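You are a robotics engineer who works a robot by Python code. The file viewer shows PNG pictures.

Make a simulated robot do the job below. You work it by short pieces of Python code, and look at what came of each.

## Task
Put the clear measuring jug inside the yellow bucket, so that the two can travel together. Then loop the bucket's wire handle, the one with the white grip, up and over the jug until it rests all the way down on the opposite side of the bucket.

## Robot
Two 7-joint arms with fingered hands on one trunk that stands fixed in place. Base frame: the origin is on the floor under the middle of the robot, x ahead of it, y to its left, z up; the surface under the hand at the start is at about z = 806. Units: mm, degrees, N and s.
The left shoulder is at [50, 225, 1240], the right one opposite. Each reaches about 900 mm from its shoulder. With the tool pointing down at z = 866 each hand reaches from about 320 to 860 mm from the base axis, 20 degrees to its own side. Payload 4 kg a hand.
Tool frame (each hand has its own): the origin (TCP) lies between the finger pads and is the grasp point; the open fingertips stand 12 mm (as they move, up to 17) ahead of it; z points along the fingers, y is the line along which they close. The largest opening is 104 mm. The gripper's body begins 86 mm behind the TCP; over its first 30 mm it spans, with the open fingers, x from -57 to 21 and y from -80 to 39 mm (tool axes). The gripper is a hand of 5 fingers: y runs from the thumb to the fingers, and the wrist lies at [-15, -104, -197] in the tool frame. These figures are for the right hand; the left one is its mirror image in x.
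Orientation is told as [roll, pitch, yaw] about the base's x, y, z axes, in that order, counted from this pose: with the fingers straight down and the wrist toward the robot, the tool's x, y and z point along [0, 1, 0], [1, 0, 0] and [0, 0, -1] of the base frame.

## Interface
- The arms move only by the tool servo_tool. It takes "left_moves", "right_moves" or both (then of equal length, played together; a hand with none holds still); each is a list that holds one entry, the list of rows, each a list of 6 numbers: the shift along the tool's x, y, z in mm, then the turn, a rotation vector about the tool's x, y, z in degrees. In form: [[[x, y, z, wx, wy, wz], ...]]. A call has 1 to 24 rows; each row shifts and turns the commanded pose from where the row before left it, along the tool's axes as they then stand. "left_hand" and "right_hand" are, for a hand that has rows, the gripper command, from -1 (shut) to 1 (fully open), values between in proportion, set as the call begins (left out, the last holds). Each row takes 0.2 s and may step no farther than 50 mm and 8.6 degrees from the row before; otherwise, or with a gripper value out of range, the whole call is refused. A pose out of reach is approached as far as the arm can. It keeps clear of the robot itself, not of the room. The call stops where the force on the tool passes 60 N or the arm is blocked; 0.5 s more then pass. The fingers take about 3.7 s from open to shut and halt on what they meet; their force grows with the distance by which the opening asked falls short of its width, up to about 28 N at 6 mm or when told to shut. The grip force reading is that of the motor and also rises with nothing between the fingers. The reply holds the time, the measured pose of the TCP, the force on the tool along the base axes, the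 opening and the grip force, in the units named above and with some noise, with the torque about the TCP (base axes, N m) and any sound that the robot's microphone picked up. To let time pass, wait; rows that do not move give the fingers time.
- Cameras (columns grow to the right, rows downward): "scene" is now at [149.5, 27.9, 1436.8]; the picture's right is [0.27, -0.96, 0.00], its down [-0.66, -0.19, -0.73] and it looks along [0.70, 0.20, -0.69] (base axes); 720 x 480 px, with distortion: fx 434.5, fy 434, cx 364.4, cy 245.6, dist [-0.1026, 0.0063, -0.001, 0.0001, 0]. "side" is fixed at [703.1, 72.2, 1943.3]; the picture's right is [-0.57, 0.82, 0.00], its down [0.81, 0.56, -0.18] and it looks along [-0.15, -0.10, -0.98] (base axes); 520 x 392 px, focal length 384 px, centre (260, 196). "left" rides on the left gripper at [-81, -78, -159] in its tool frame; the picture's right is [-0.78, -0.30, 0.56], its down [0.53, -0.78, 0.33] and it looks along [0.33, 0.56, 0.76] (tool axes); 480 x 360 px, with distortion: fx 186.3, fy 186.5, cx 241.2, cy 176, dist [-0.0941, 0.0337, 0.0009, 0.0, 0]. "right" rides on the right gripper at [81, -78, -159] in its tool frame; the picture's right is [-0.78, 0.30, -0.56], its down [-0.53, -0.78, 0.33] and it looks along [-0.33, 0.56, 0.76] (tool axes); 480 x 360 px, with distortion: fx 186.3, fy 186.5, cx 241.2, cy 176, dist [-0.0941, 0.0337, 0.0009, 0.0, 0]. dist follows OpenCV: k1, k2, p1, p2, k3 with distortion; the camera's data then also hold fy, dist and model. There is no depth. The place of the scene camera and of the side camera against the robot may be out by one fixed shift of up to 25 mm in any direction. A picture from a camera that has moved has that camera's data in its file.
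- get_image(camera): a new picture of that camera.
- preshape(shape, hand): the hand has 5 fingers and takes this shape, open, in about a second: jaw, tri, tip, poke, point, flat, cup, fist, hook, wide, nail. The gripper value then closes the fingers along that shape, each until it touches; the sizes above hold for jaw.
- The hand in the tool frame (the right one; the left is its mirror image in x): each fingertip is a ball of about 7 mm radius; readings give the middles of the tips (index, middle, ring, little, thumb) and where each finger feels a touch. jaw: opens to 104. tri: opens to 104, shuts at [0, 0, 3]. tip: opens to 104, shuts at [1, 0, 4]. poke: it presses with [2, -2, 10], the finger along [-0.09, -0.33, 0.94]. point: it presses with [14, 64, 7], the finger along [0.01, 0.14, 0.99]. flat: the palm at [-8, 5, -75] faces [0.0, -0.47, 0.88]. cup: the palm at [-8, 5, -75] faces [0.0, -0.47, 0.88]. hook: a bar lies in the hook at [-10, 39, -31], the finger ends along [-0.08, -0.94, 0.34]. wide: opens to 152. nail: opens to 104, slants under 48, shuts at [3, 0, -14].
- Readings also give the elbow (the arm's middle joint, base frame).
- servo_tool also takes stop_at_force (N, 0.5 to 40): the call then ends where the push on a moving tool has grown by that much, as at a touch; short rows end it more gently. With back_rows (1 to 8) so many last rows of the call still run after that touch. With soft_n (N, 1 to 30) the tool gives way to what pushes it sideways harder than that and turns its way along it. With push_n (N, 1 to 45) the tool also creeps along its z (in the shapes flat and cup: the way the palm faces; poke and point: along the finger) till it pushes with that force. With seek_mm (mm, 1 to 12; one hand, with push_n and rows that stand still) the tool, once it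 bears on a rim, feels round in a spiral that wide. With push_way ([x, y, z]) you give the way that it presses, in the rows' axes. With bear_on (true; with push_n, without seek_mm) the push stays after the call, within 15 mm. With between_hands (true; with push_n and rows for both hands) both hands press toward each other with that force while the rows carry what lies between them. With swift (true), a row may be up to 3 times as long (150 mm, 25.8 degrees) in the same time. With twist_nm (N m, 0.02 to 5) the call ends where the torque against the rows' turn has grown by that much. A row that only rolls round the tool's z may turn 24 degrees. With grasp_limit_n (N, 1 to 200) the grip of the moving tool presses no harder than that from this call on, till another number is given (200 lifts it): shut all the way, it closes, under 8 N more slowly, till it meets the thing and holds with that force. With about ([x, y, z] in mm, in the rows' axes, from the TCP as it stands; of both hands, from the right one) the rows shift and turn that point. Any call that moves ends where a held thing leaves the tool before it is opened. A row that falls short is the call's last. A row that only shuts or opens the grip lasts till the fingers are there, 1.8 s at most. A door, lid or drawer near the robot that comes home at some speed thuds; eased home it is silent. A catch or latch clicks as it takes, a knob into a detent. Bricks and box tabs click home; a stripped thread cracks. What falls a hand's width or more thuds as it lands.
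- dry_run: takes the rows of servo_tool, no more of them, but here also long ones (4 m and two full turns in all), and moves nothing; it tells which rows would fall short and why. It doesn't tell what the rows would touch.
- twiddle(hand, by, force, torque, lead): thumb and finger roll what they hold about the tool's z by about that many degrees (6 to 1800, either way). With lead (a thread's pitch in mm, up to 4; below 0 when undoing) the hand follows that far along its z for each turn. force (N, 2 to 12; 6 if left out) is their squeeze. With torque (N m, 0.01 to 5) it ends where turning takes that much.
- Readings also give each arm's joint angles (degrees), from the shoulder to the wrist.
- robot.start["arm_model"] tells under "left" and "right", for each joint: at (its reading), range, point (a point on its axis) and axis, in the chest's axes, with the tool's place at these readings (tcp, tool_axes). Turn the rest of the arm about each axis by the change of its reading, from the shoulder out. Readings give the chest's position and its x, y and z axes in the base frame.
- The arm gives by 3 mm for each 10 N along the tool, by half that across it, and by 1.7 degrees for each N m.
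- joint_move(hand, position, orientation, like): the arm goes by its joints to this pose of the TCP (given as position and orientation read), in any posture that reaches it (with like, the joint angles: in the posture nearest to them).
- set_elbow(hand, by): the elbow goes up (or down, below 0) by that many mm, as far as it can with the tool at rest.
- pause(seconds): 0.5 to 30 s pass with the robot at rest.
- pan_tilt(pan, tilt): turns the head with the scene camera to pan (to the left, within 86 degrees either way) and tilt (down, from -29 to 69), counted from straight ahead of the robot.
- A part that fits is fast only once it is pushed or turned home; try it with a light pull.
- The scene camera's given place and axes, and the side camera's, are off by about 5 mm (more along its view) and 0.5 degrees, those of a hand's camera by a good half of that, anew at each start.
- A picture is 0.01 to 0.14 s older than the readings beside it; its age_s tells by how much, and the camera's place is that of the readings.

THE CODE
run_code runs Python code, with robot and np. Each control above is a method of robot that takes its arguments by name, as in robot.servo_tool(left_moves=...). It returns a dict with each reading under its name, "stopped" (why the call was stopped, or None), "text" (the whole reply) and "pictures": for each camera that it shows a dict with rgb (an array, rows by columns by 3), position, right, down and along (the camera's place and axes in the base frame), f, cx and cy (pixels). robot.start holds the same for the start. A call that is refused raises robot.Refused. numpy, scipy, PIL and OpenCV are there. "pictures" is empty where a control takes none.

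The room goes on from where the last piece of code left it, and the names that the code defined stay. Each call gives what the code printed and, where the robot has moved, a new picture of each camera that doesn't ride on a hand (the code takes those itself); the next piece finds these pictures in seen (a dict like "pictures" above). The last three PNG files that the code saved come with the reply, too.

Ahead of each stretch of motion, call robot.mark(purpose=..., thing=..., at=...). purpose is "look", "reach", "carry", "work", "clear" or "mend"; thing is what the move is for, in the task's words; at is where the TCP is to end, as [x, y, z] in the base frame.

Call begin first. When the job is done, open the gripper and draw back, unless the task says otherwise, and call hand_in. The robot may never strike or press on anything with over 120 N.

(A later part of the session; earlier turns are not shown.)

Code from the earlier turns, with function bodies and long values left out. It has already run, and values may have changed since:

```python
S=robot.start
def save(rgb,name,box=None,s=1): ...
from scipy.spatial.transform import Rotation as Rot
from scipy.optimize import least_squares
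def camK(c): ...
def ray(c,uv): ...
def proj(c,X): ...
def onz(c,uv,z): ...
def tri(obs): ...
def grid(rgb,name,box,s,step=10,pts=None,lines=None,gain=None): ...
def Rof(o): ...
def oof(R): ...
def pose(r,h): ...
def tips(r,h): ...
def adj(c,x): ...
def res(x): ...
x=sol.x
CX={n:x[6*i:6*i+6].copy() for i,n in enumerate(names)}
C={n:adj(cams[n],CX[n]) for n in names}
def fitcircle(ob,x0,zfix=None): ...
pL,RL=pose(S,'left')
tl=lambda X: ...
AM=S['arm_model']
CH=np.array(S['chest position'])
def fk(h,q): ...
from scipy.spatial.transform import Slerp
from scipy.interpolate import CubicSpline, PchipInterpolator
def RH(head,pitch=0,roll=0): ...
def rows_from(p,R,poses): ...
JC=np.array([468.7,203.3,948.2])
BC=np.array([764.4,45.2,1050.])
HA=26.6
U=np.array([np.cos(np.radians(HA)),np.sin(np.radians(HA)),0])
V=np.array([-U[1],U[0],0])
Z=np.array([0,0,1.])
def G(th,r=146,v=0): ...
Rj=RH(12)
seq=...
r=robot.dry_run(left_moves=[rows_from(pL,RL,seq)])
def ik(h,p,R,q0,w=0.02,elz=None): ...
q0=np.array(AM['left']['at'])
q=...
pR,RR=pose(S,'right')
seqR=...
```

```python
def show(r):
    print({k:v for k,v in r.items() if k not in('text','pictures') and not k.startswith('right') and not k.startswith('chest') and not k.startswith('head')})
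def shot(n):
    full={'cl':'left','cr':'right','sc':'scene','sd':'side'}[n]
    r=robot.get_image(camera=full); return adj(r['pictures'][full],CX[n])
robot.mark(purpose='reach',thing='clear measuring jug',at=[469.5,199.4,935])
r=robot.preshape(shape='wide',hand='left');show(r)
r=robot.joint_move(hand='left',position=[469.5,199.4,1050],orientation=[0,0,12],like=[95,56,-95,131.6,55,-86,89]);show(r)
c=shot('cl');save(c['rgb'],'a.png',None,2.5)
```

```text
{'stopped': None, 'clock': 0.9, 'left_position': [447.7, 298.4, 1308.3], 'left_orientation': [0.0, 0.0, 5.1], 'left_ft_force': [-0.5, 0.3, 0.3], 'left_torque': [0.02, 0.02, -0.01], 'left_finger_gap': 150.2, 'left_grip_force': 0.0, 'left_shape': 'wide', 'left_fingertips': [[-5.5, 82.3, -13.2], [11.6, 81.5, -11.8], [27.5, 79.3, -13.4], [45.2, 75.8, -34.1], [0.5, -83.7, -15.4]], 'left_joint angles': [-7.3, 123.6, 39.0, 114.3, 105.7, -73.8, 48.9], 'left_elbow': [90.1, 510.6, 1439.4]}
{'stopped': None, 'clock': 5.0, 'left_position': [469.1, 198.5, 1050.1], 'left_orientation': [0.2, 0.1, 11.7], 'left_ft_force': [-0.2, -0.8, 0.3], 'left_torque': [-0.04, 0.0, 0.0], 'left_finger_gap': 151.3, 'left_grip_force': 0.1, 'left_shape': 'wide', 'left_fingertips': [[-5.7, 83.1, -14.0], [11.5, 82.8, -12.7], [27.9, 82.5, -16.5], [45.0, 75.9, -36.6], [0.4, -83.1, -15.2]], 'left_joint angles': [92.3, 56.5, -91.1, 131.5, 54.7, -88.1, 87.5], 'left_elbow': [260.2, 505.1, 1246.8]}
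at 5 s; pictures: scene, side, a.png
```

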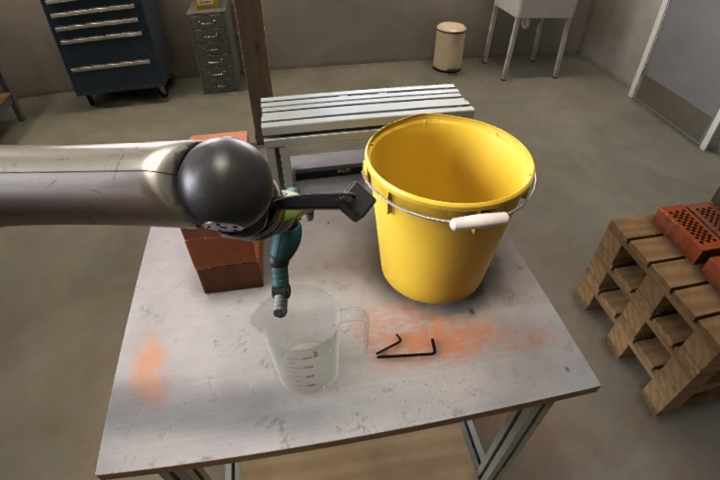

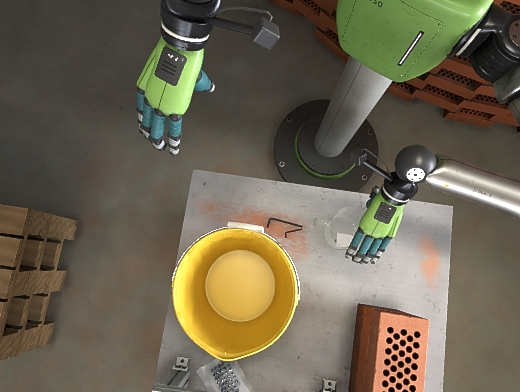

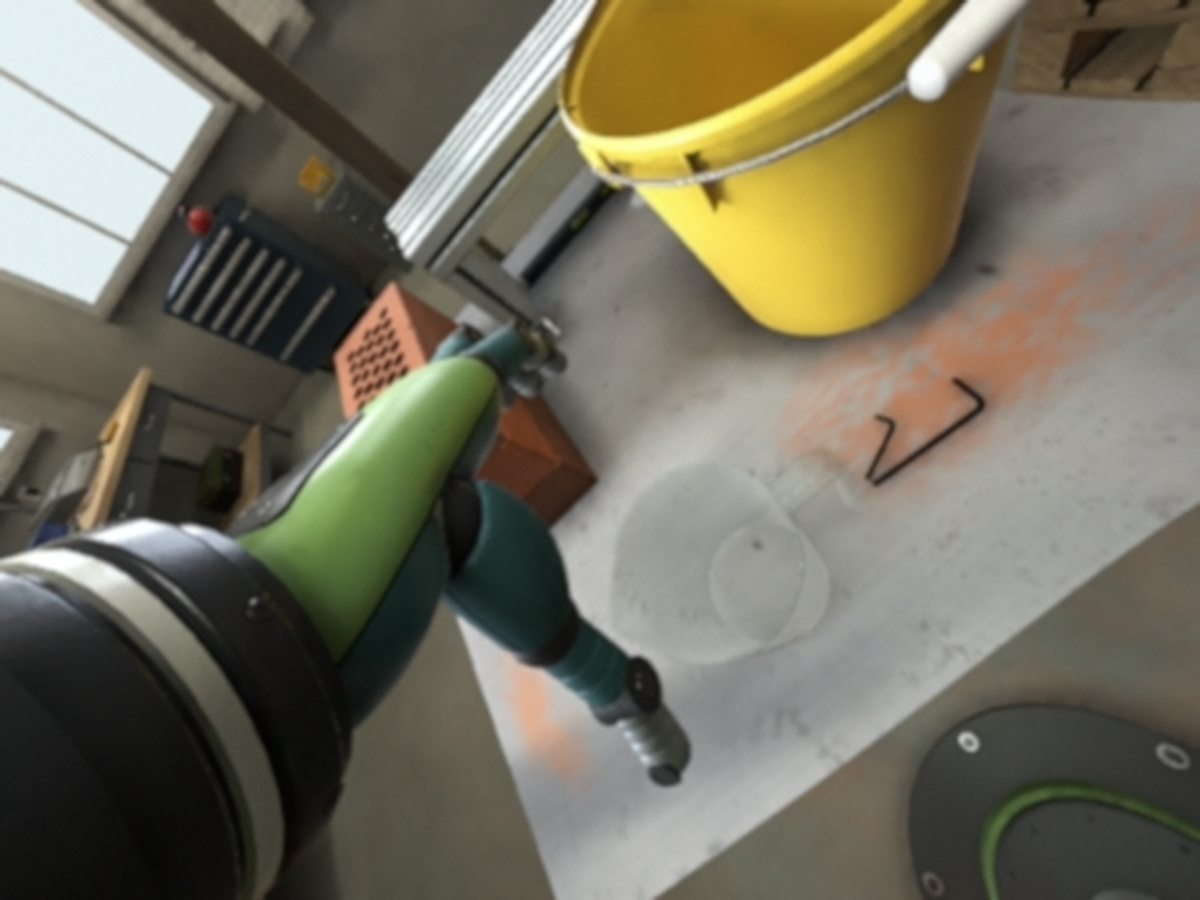

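```python
def circ(c,r,n=48): 
    a=np.linspace(0,2*np.pi,n,endpoint=False);return np.array(c)+r*np.c_[np.cos(a),np.sin(a),0*a]
c1=c
grid(c['rgb'],'a.png',(230,140,410,280),7,gain=2,pts=proj(c,np.vstack([circ(JC,59.4),circ([468.7,203.3,808],50),x[25:].reshape(-1,3)])))
print('grip L',tri([(C['sc'],(452,224)),(C['sd'],(263,229.5)),(C['cr'],(115,175.5)),(C['cl'],(399,108.5)),(c,(370.3,31.5))]))
grid(c['rgb'],'b.png',(215,0,420,100),6,pts=proj(c,np.vstack([circ([764.4,45.2,1066],140),BC+V*146])))
p,R=pose(r,'left')
print(robot.dry_run(left_moves=[rows_from(p,R,seq)])['text'])
cr2=shot('cr');save(cr2['rgb'],'c.png',(0,60,240,330),4)
```

```text
grip L (array([ 614.1,   18. , 1044.4]), [array([ 0., -0.]), array([-0.6, -0.4]), array([-0.2, -0.3]), array([0.4, 0.3]), array([-1.6,  0.5])])
every row is in reach
left fingertips at the last pose, as now bent (base frame): [[956.0, 143.0, 1130.0], [950.0, 159.0, 1129.0], [942.0, 173.0, 1132.0], [920.0, 183.0, 1144.0], [828.0, 96.0, 1036.0]]
at 5 s; pictures: scene, side, a.png, b.png, c.png
```

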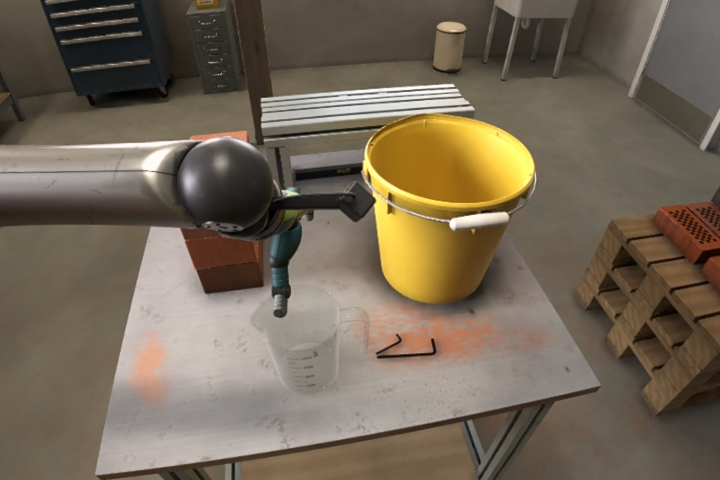

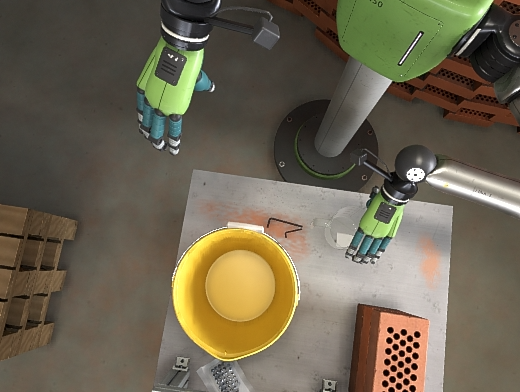

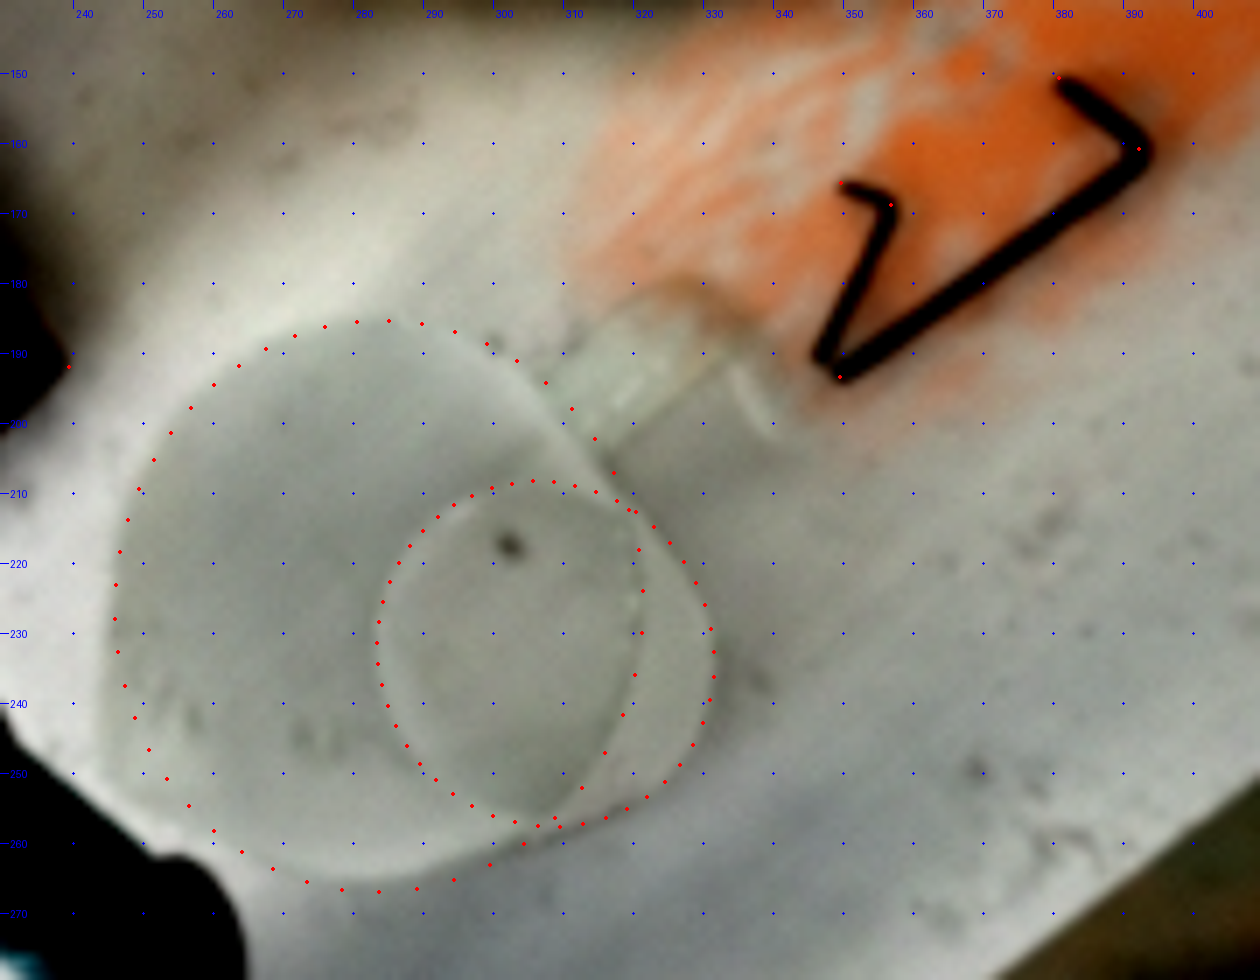

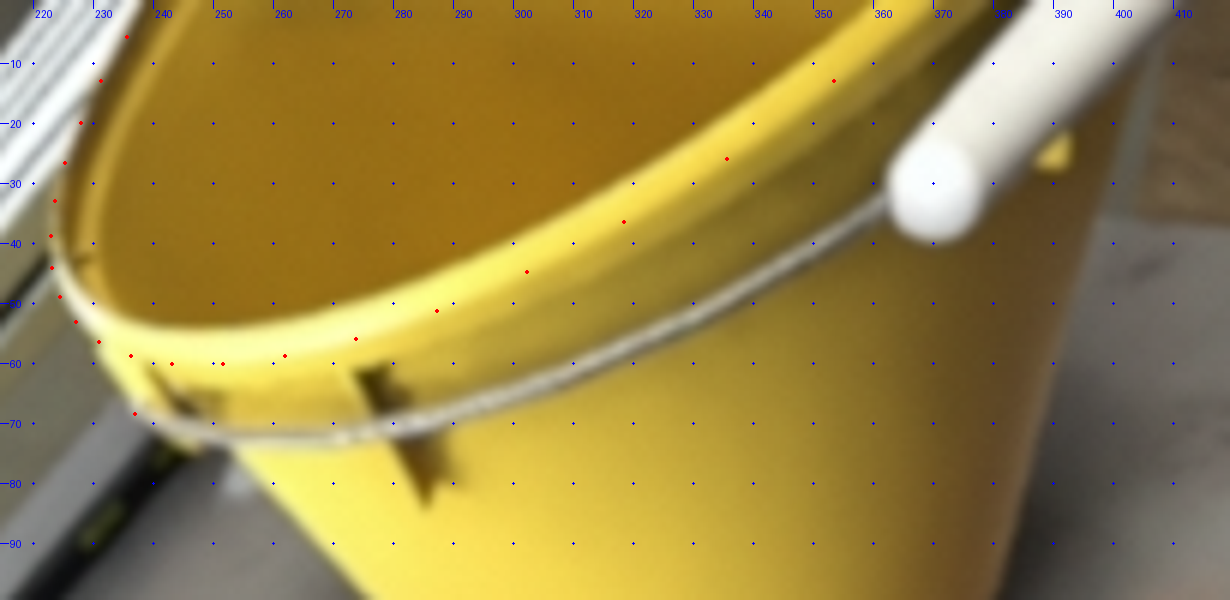

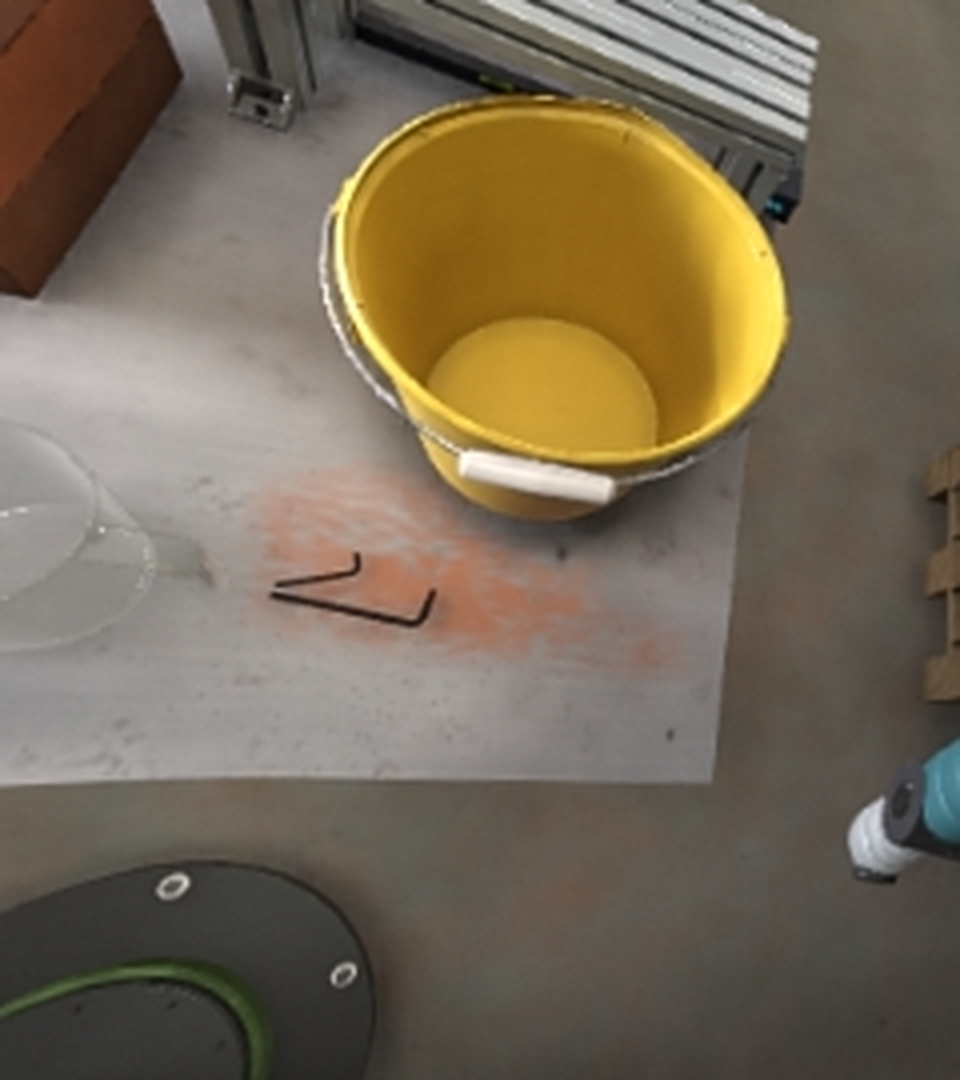

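```python
def ease(n):
    t=np.arange(1,n+1)/n; return 0.5-0.5*np.cos(np.pi*t)
def line(p,R,q,Q,n):
    sl=Slerp([0,1],Rot.from_matrix([R,Q]));q=np.array(q,float)
    return [(p+(q-p)*s,sl(min(s,1)).as_matrix()) for s in ease(n)]
def go(poses,**k):
    global r
    p,R=pose(r,'left')
    r=robot.servo_tool(left_moves=[rows_from(p,R,poses)],**k);show(r);return r
def still(n,**k):
    global r
    r=robot.servo_tool(left_moves=[[[0]*6]*n],**k);show(r);return r
p,R=pose(r,'left')
go(line(p,R,(469.8,199.8,935),Rj,7),left_hand=0.85)
still(2,left_hand=-1,grasp_limit_n=12)
c=shot('cl');c2=c;grid(c['rgb'],'a.png',(150,100,370,320),5,gain=1.5,pts=proj(c,circ(JC,59.4)))
```

```text
{'stopped': None, 'clock': 6.9, 'left_position': [469.8, 200.9, 934.6], 'left_orientation': [0.0, 0.0, 12.1], 'left_ft_force': [0.6, 0.0, -0.3], 'left_torque': [0.01, -0.01, 0.04], 'left_finger_gap': 140.1, 'left_grip_force': 0.2, 'left_shape': 'wide', 'left_fingertips': [[-5.6, 76.3, -9.7], [10.8, 76.9, -8.0], [27.4, 77.8, -12.1], [44.2, 71.0, -30.4], [0.6, -77.7, -10.1]], 'left_joint angles': [79.1, 55.1, -99.2, 128.1, 36.1, -80.1, 94.0], 'left_elbow': [262.6, 501.6, 1196.9], "left joints allow a turn about the tool's z of": [250.0, -90.0]}
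{'stopped': None, 'clock': 8.7, 'left_position': [468.8, 199.8, 936.2], 'left_orientation': [-0.2, 0.3, 12.1], 'left_ft_force': [-0.7, 0.1, 2.3], 'left_mean force': [-0.22, 0.06, 1.11], 'left_torque': [-0.06, 0.11, -0.06], 'left_finger_gap': 117.3, 'left_grip_force': 12.6, 'left_shape': 'wide', 'left_fingertips': [[-5.9, 68.3, -3.5], [10.4, 65.8, 0.6], [28.3, 62.2, -0.6], [43.2, 59.2, -19.8], [-0.6, -61.8, 0.2]], 'left_touch': [[-7.6, 61.9, -15.0], [11.1, 59.8, 0.9], [25.1, 56.9, -3.6], None, [-1.3, -55.1, -14.8]], 'left_joint angles': [79.2, 55.1, -99.1, 128.1, 36.6, -80.0, 93.8], 'left_elbow': [262.6, 501.6, 1196.9], "left joints allow a turn about the tool's z of": [250.0, -90.0]}
at 9 s; pictures: scene, side, a.png
```

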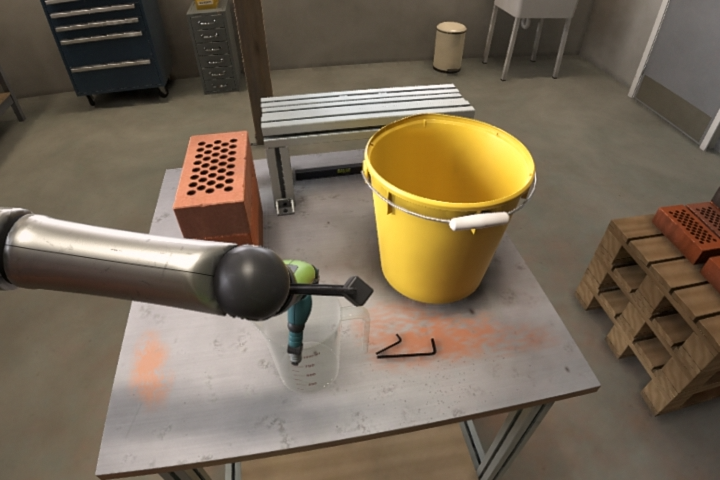

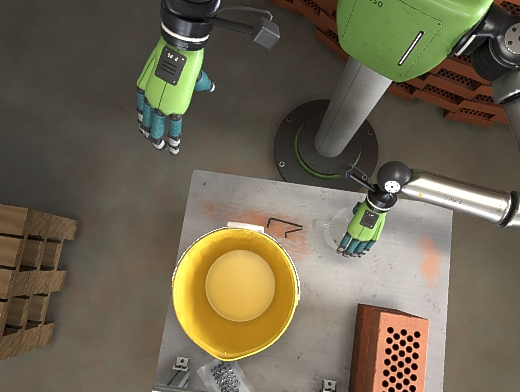

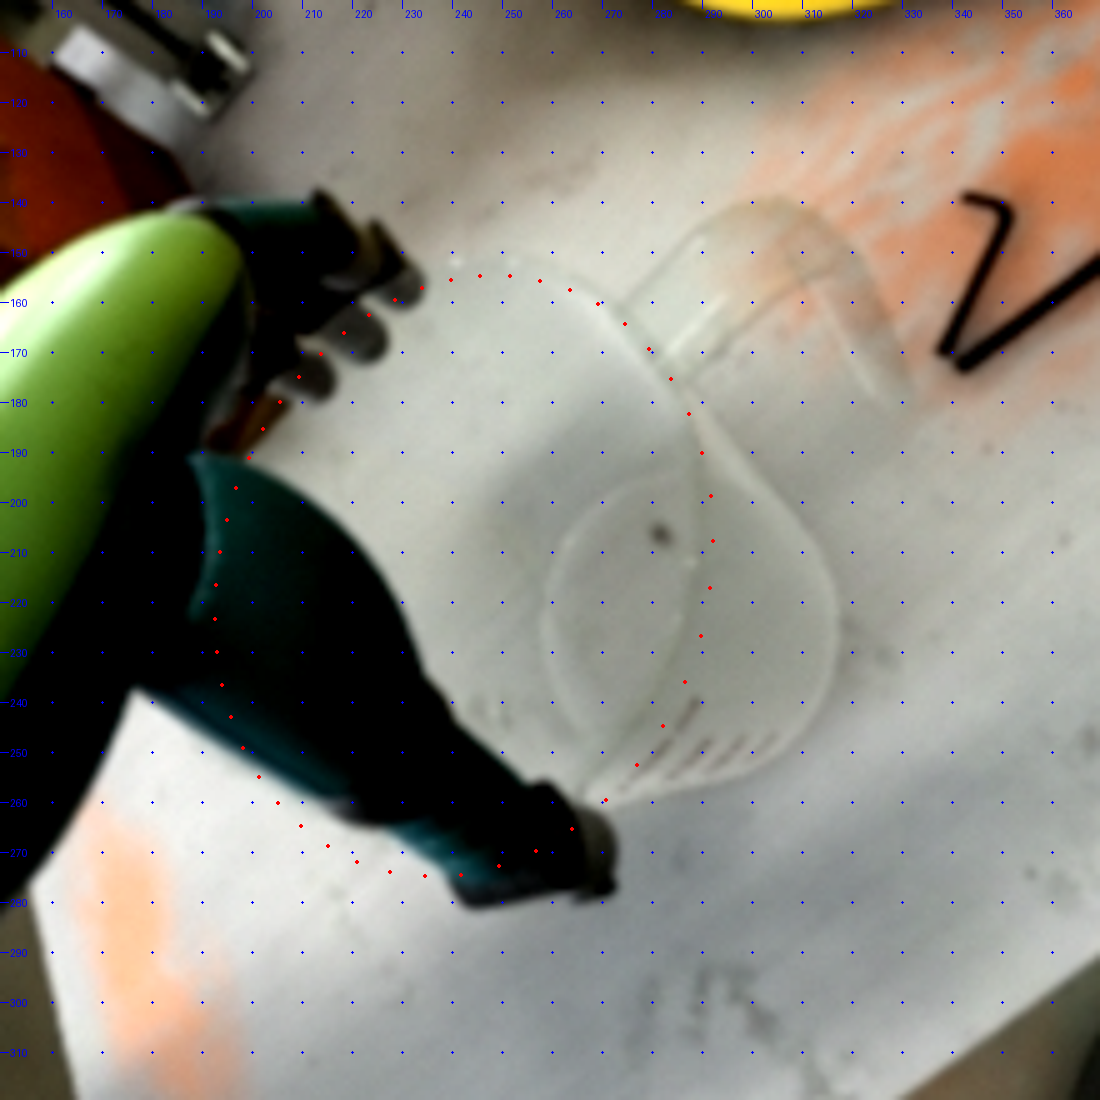

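```python
robot.mark(purpose='carry',thing='clear measuring jug',at=[757,53,942])
p,R=pose(r,'left')
go(line(p,R,p+[0,0,45],R,5))
c=shot('cl');c3=c;p,R=pose(r,'left')
grid(c['rgb'],'a.png',(150,100,370,320),5,gain=1.5,pts=proj(c2,circ(JC,59.4)))
```

```text
{'stopped': None, 'clock': 10.0, 'left_position': [469.3, 199.9, 979.8], 'left_orientation': [-0.1, -0.1, 12.0], 'left_ft_force': [-0.1, -0.1, -2.0], 'left_torque': [-0.01, 0.04, 0.01], 'left_finger_gap': 116.3, 'left_grip_force': 12.1, 'left_shape': 'wide', 'left_fingertips': [[-6.8, 67.8, -2.9], [11.1, 64.9, 2.7], [26.9, 61.4, -1.5], [43.2, 59.2, -19.8], [1.0, -62.9, -1.5]], 'left_touch': [[-7.0, 61.0, -14.4], [10.9, 60.2, 1.0], [24.8, 56.4, -3.2], None, [0.0, -56.8, -14.7]], 'left_joint angles': [84.5, 56.2, -96.6, 130.5, 43.1, -83.1, 91.7], 'left_elbow': [259.7, 505.2, 1216.4], "left joints allow a turn about the tool's z of": [250.0, -80.0]}
at 10 s; pictures: scene, side, a.png
```

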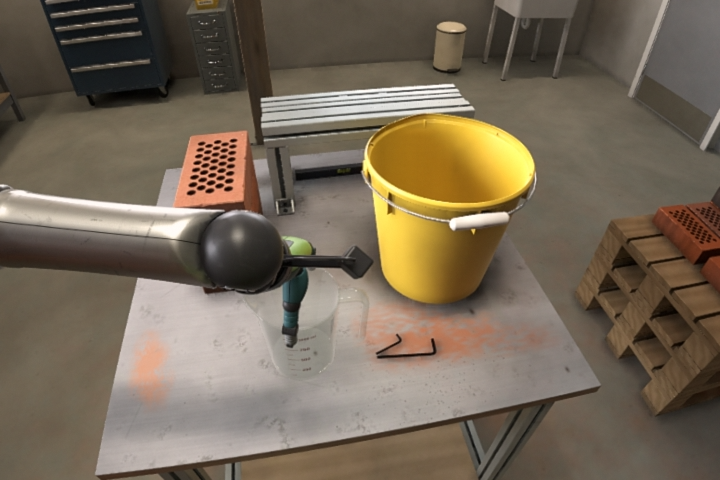

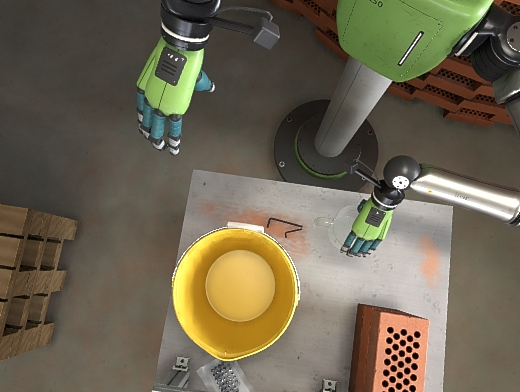

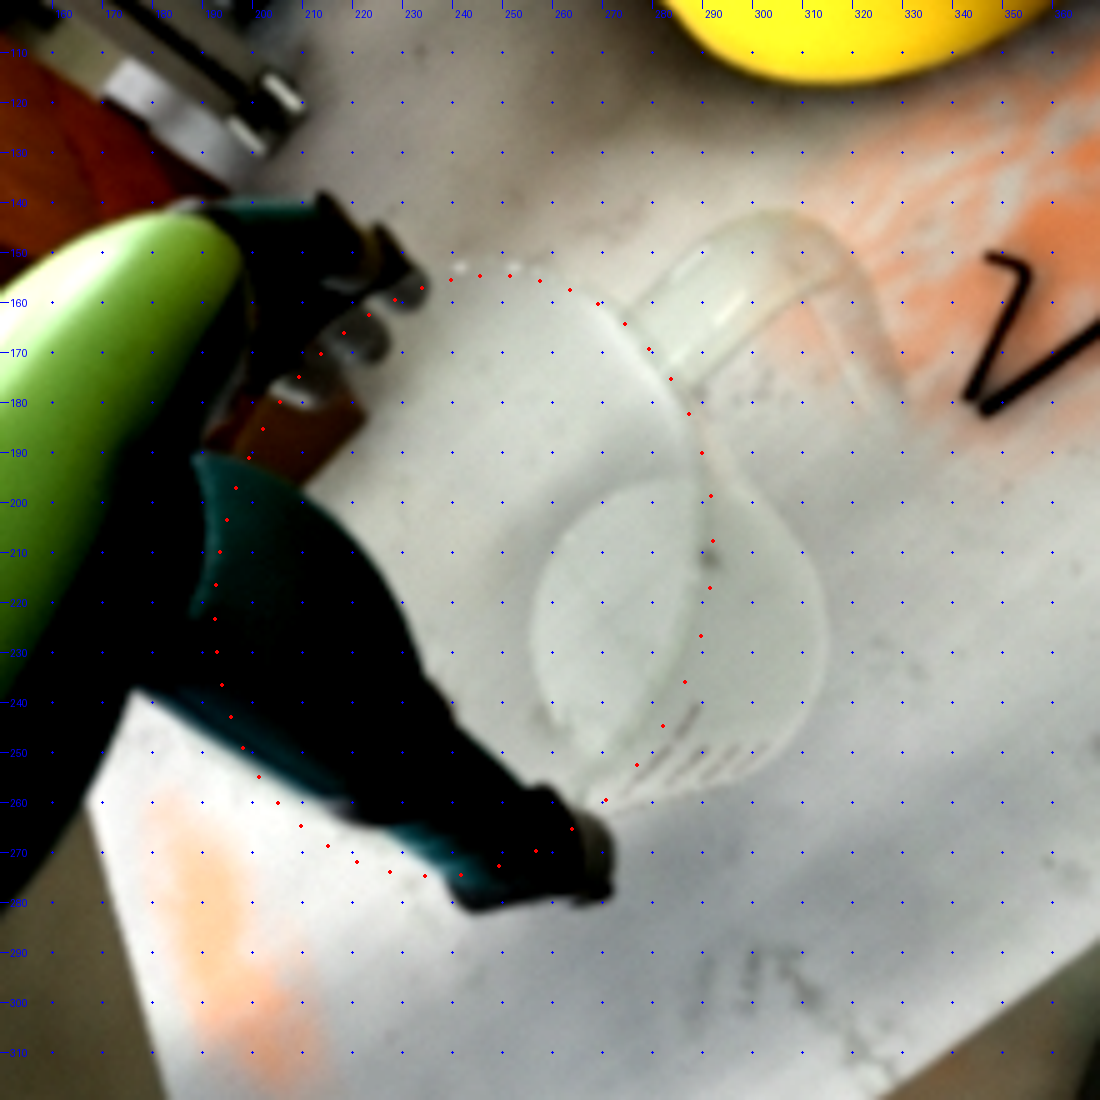

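```python
def curve(pts,Rs,n,ss=None):
    pts=np.array(pts,float);d=np.r_[0,np.cumsum(np.linalg.norm(np.diff(pts,axis=0),axis=1))];d/=d[-1]
    f=PchipInterpolator(d,pts)
    sl=Slerp(d if len(Rs)==len(pts) else np.linspace(0,1,len(Rs)),Rot.from_matrix(Rs))
    return [(f(s),sl(min(s,1)).as_matrix()) for s in (ease(n) if ss is None else ss)]
def trap(n,k=4):
    v=np.minimum(1,np.minimum(np.arange(1,n+1)-.4,np.arange(n,0,-1)-.4)/k);return np.cumsum(v)/v.sum()
p,R=pose(r,'left')
ps=curve([p,(480,194,1100),(520,174,1205),(600,135,1240),(700,85,1238),(753,62,1200),(761,58,1130),(761,58,1080)],[R,RH(5)],24,trap(24))
rows=rows_from(p,R,ps);print(np.linalg.norm(np.array(rows)[:,:3],axis=1))
d=robot.dry_run(left_moves=[rows]);print(d['text'])
if 'every row is in reach' in d['text']:
    go(ps)
    c=shot('cl');c4=c
    grid(c['rgb'],'a.png',(100,40,440,360),3.5,step=20,pts=proj(c2,circ(JC,59.4)))
    save(shot('cr')['rgb'],'b.png',(0,40,240,260),4)
```

```text
[ 4.8 12.9 20.7 28.3 31.  30.7 33.6 34.1 30.1 26.2 32.6 34.  31.1 32.1
 32.1 30.1 33.1 33.1 27.  33.4 28.8 20.3 12.5  4.7]
every row is in reach
left fingertips at the last pose, as now bent (base frame): [[831.0, 59.0, 1083.0], [826.0, 77.0, 1078.0], [821.0, 92.0, 1081.0], [817.0, 108.0, 1100.0], [700.0, 55.0, 1081.0]]
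{'stopped': None, 'clock': 15.2, 'left_position': [761.2, 59.4, 1079.7], 'left_orientation': [-0.2, 0.2, 5.3], 'left_ft_force': [0.1, 0.3, -1.8], 'left_torque': [0.0, -0.01, 0.0], 'left_finger_gap': 115.6, 'left_grip_force': 11.7, 'left_shape': 'wide', 'left_fingertips': [[-5.8, 66.3, -2.4], [10.9, 63.9, 2.3], [27.0, 59.7, 0.3], [43.2, 59.2, -19.8], [-0.6, -62.2, -0.7]], 'left_touch': [[-7.5, 61.9, -13.9], [10.8, 58.8, 2.4], [25.3, 55.4, -3.2], None, [-0.9, -58.0, -13.3]], 'left_joint angles': [92.5, 10.5, -87.8, 52.2, 62.4, -69.0, 51.6], 'left_elbow': [397.5, 268.8, 1256.2], "left joints allow a turn about the tool's z of": [60.0, -40.0]}
at 15 s; pictures: scene, side, a.png, b.png
```

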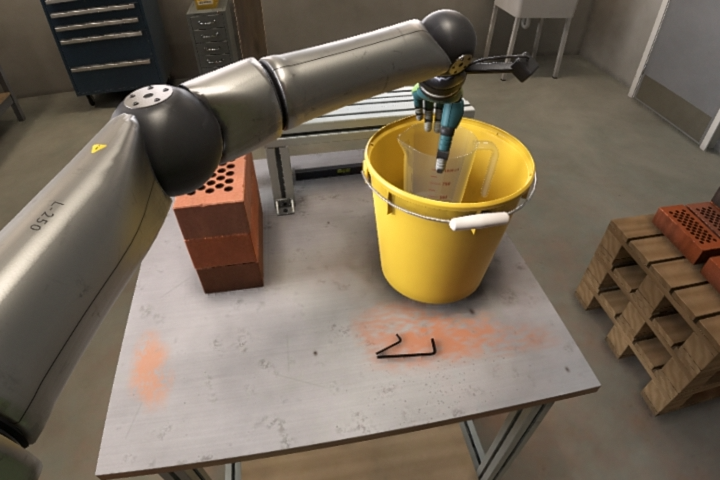

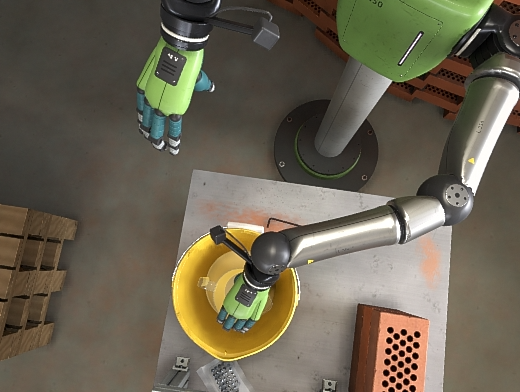

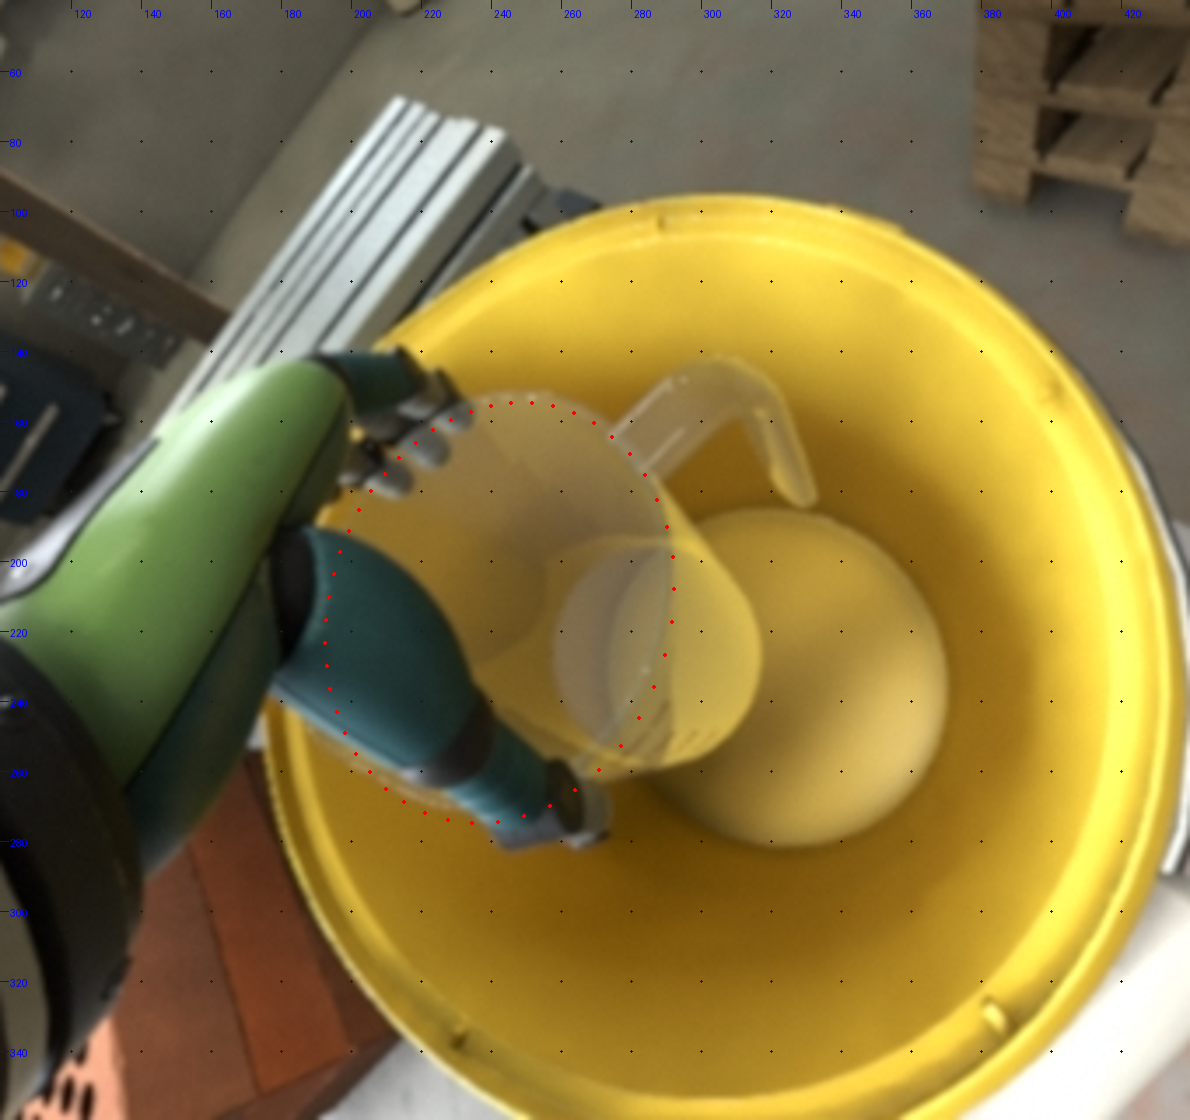

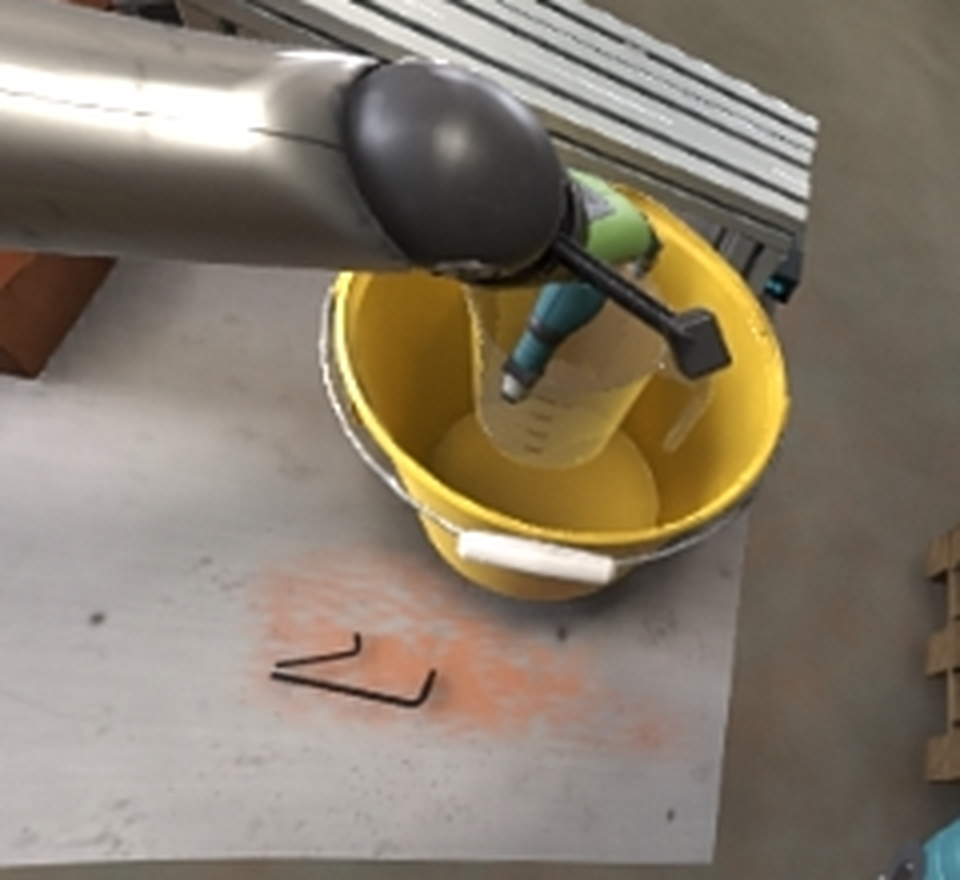

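```python
p,R=pose(r,'left')
go(line(p,R,(762,58,957),RH(5),8))
p,R=pose(r,'left')
if r['stopped'] is None and r['left_ft_force'][2]<-0.7:
    go([(p-[0,0,3*i],R) for i in range(1,10)],stop_at_force=2)
c=shot('cl');c5=c
grid(c['rgb'],'a.png',(0,0,480,360),2.5,step=0,pts=proj(c2,circ(JC,59.4)))
```

```text
{'stopped': None, 'clock': 17.3, 'left_position': [762.0, 58.7, 958.0], 'left_orientation': [-0.1, -0.3, 4.8], 'left_ft_force': [-0.2, 0.5, -2.0], 'left_torque': [0.04, -0.01, 0.0], 'left_finger_gap': 116.0, 'left_grip_force': 11.7, 'left_shape': 'wide', 'left_fingertips': [[-5.8, 66.3, -2.4], [10.9, 63.9, 2.3], [27.3, 60.8, 0.2], [43.2, 59.2, -19.8], [0.3, -62.9, -0.9]], 'left_touch': [[-6.9, 61.5, -13.5], [10.0, 59.2, 2.2], [25.0, 56.0, -3.3], None, [0.2, -57.4, -13.6]], 'left_joint angles': [82.9, 9.5, -92.1, 50.0, 56.3, -58.7, 56.1], 'left_elbow': [394.3, 265.5, 1197.2], "left joints allow a turn about the tool's z of": [60.0, -40.0]}
{'stopped': "stopped in row 8 (left hand): the force on the tool changed by as much as was asked; the commanded pose now lies on the row's line, as far along as the tool got", 'clock': 19.3, 'left_position': [764.6, 59.0, 942.0], 'left_orientation': [-0.1, -0.2, 4.9], 'left_ft_force': [0.0, 0.3, -0.7], 'left_torque': [0.02, 0.02, -0.02], 'left_finger_gap': 116.4, 'left_grip_force': 11.6, 'left_shape': 'wide', 'left_fingertips': [[-5.8, 66.3, -2.4], [10.9, 63.9, 2.3], [27.3, 60.8, 0.2], [43.2, 59.2, -19.8], [-1.0, -63.3, -0.5]], 'left_touch': [[-6.5, 60.6, -14.0], [10.1, 60.5, 2.3], [24.5, 56.3, -3.5], None, [-0.8, -57.4, -14.5]], 'left_joint angles': [81.2, 9.1, -92.0, 48.8, 55.3, -57.4, 56.1], 'left_elbow': [394.6, 259.4, 1186.3], "left joints allow a turn about the tool's z of": [60.0, -40.0], 'stopped in row 8 (left hand)': "the force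 on the tool changed by as much as was asked; the commanded pose now lies on the row's line, as far along as the tool got"}
at 19 s; pictures: scene, side, a.png
```

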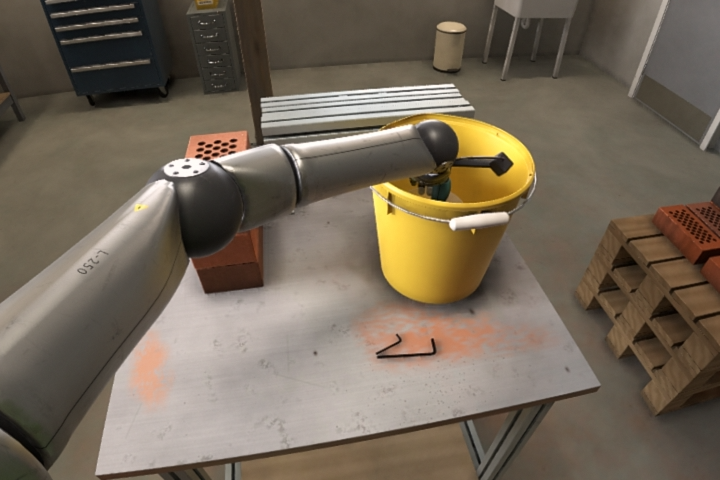

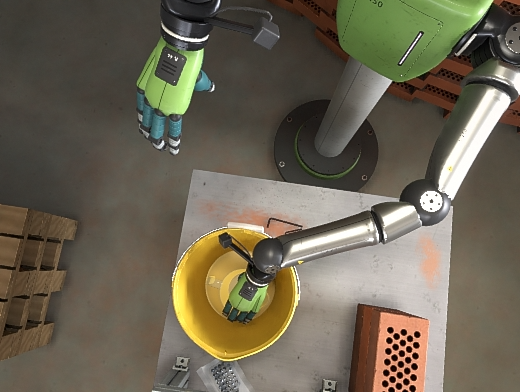

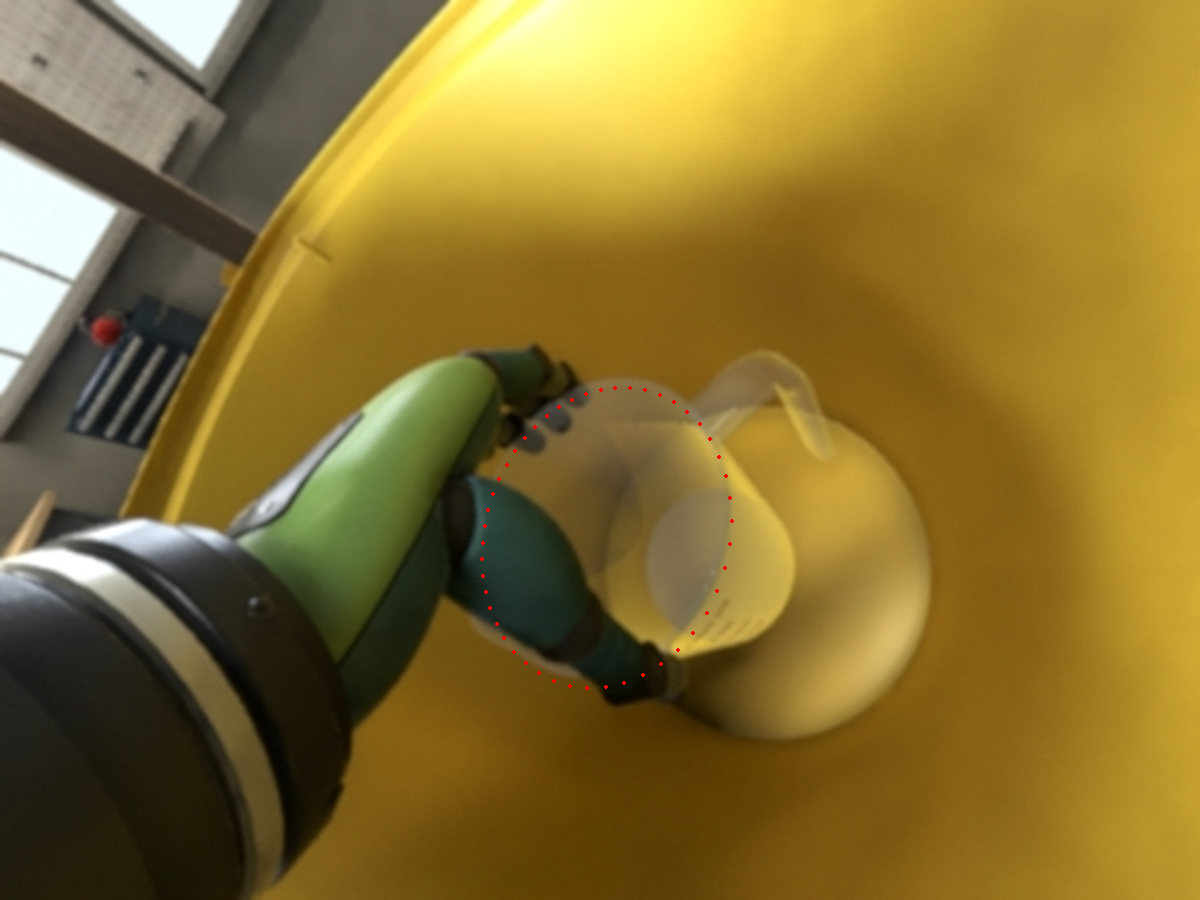

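```python
robot.mark(purpose='clear',thing='clear measuring jug',at=[758,56,1085])
still(2,left_hand=0.8)
if r['left_finger_gap']>128:
    p,R=pose(r,'left')
    go(curve([p,p+[0,0,50],(758,56,1085)],[R,R],7))
c=shot('cl');c6=c
save(c['rgb'],'a.png',None,2.5)
```

```text
{'stopped': None, 'clock': 20.8, 'left_position': [763.0, 57.9, 940.7], 'left_orientation': [-0.1, -0.3, 4.9], 'left_ft_force': [0.0, 0.4, -0.2], 'left_mean force': [-0.14, 0.0, -0.26], 'left_torque': [-0.02, -0.01, -0.02], 'left_finger_gap': 136.3, 'left_grip_force': 0.1, 'left_shape': 'wide', 'left_fingertips': [[-6.3, 75.0, -8.4], [11.6, 75.9, -6.9], [26.3, 75.8, -9.8], [44.3, 71.0, -29.9], [0.5, -75.9, -8.0]], 'left_joint angles': [81.2, 8.9, -92.0, 48.6, 55.2, -57.4, 56.1], 'left_elbow': [393.9, 256.8, 1182.9], "left joints allow a turn about the tool's z of": [60.0, -40.0]}
{'stopped': None, 'clock': 22.6, 'left_position': [758.8, 57.3, 1085.3], 'left_orientation': [-0.1, -0.3, 4.8], 'left_ft_force': [0.2, 0.1, -1.2], 'left_torque': [0.0, 0.0, 0.01], 'left_finger_gap': 136.1, 'left_grip_force': 0.2, 'left_shape': 'wide', 'left_fingertips': [[-6.1, 74.3, -6.4], [10.1, 74.7, -7.3], [26.3, 75.8, -9.8], [44.3, 71.0, -29.9], [0.5, -75.9, -8.0]], 'left_joint angles': [92.5, 10.7, -86.6, 53.3, 61.3, -69.8, 51.6], 'left_elbow': [398.9, 269.2, 1256.7], "left joints allow a turn about the tool's z of": [60.0, -40.0]}
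at 23 s; pictures: scene, side, a.png
```

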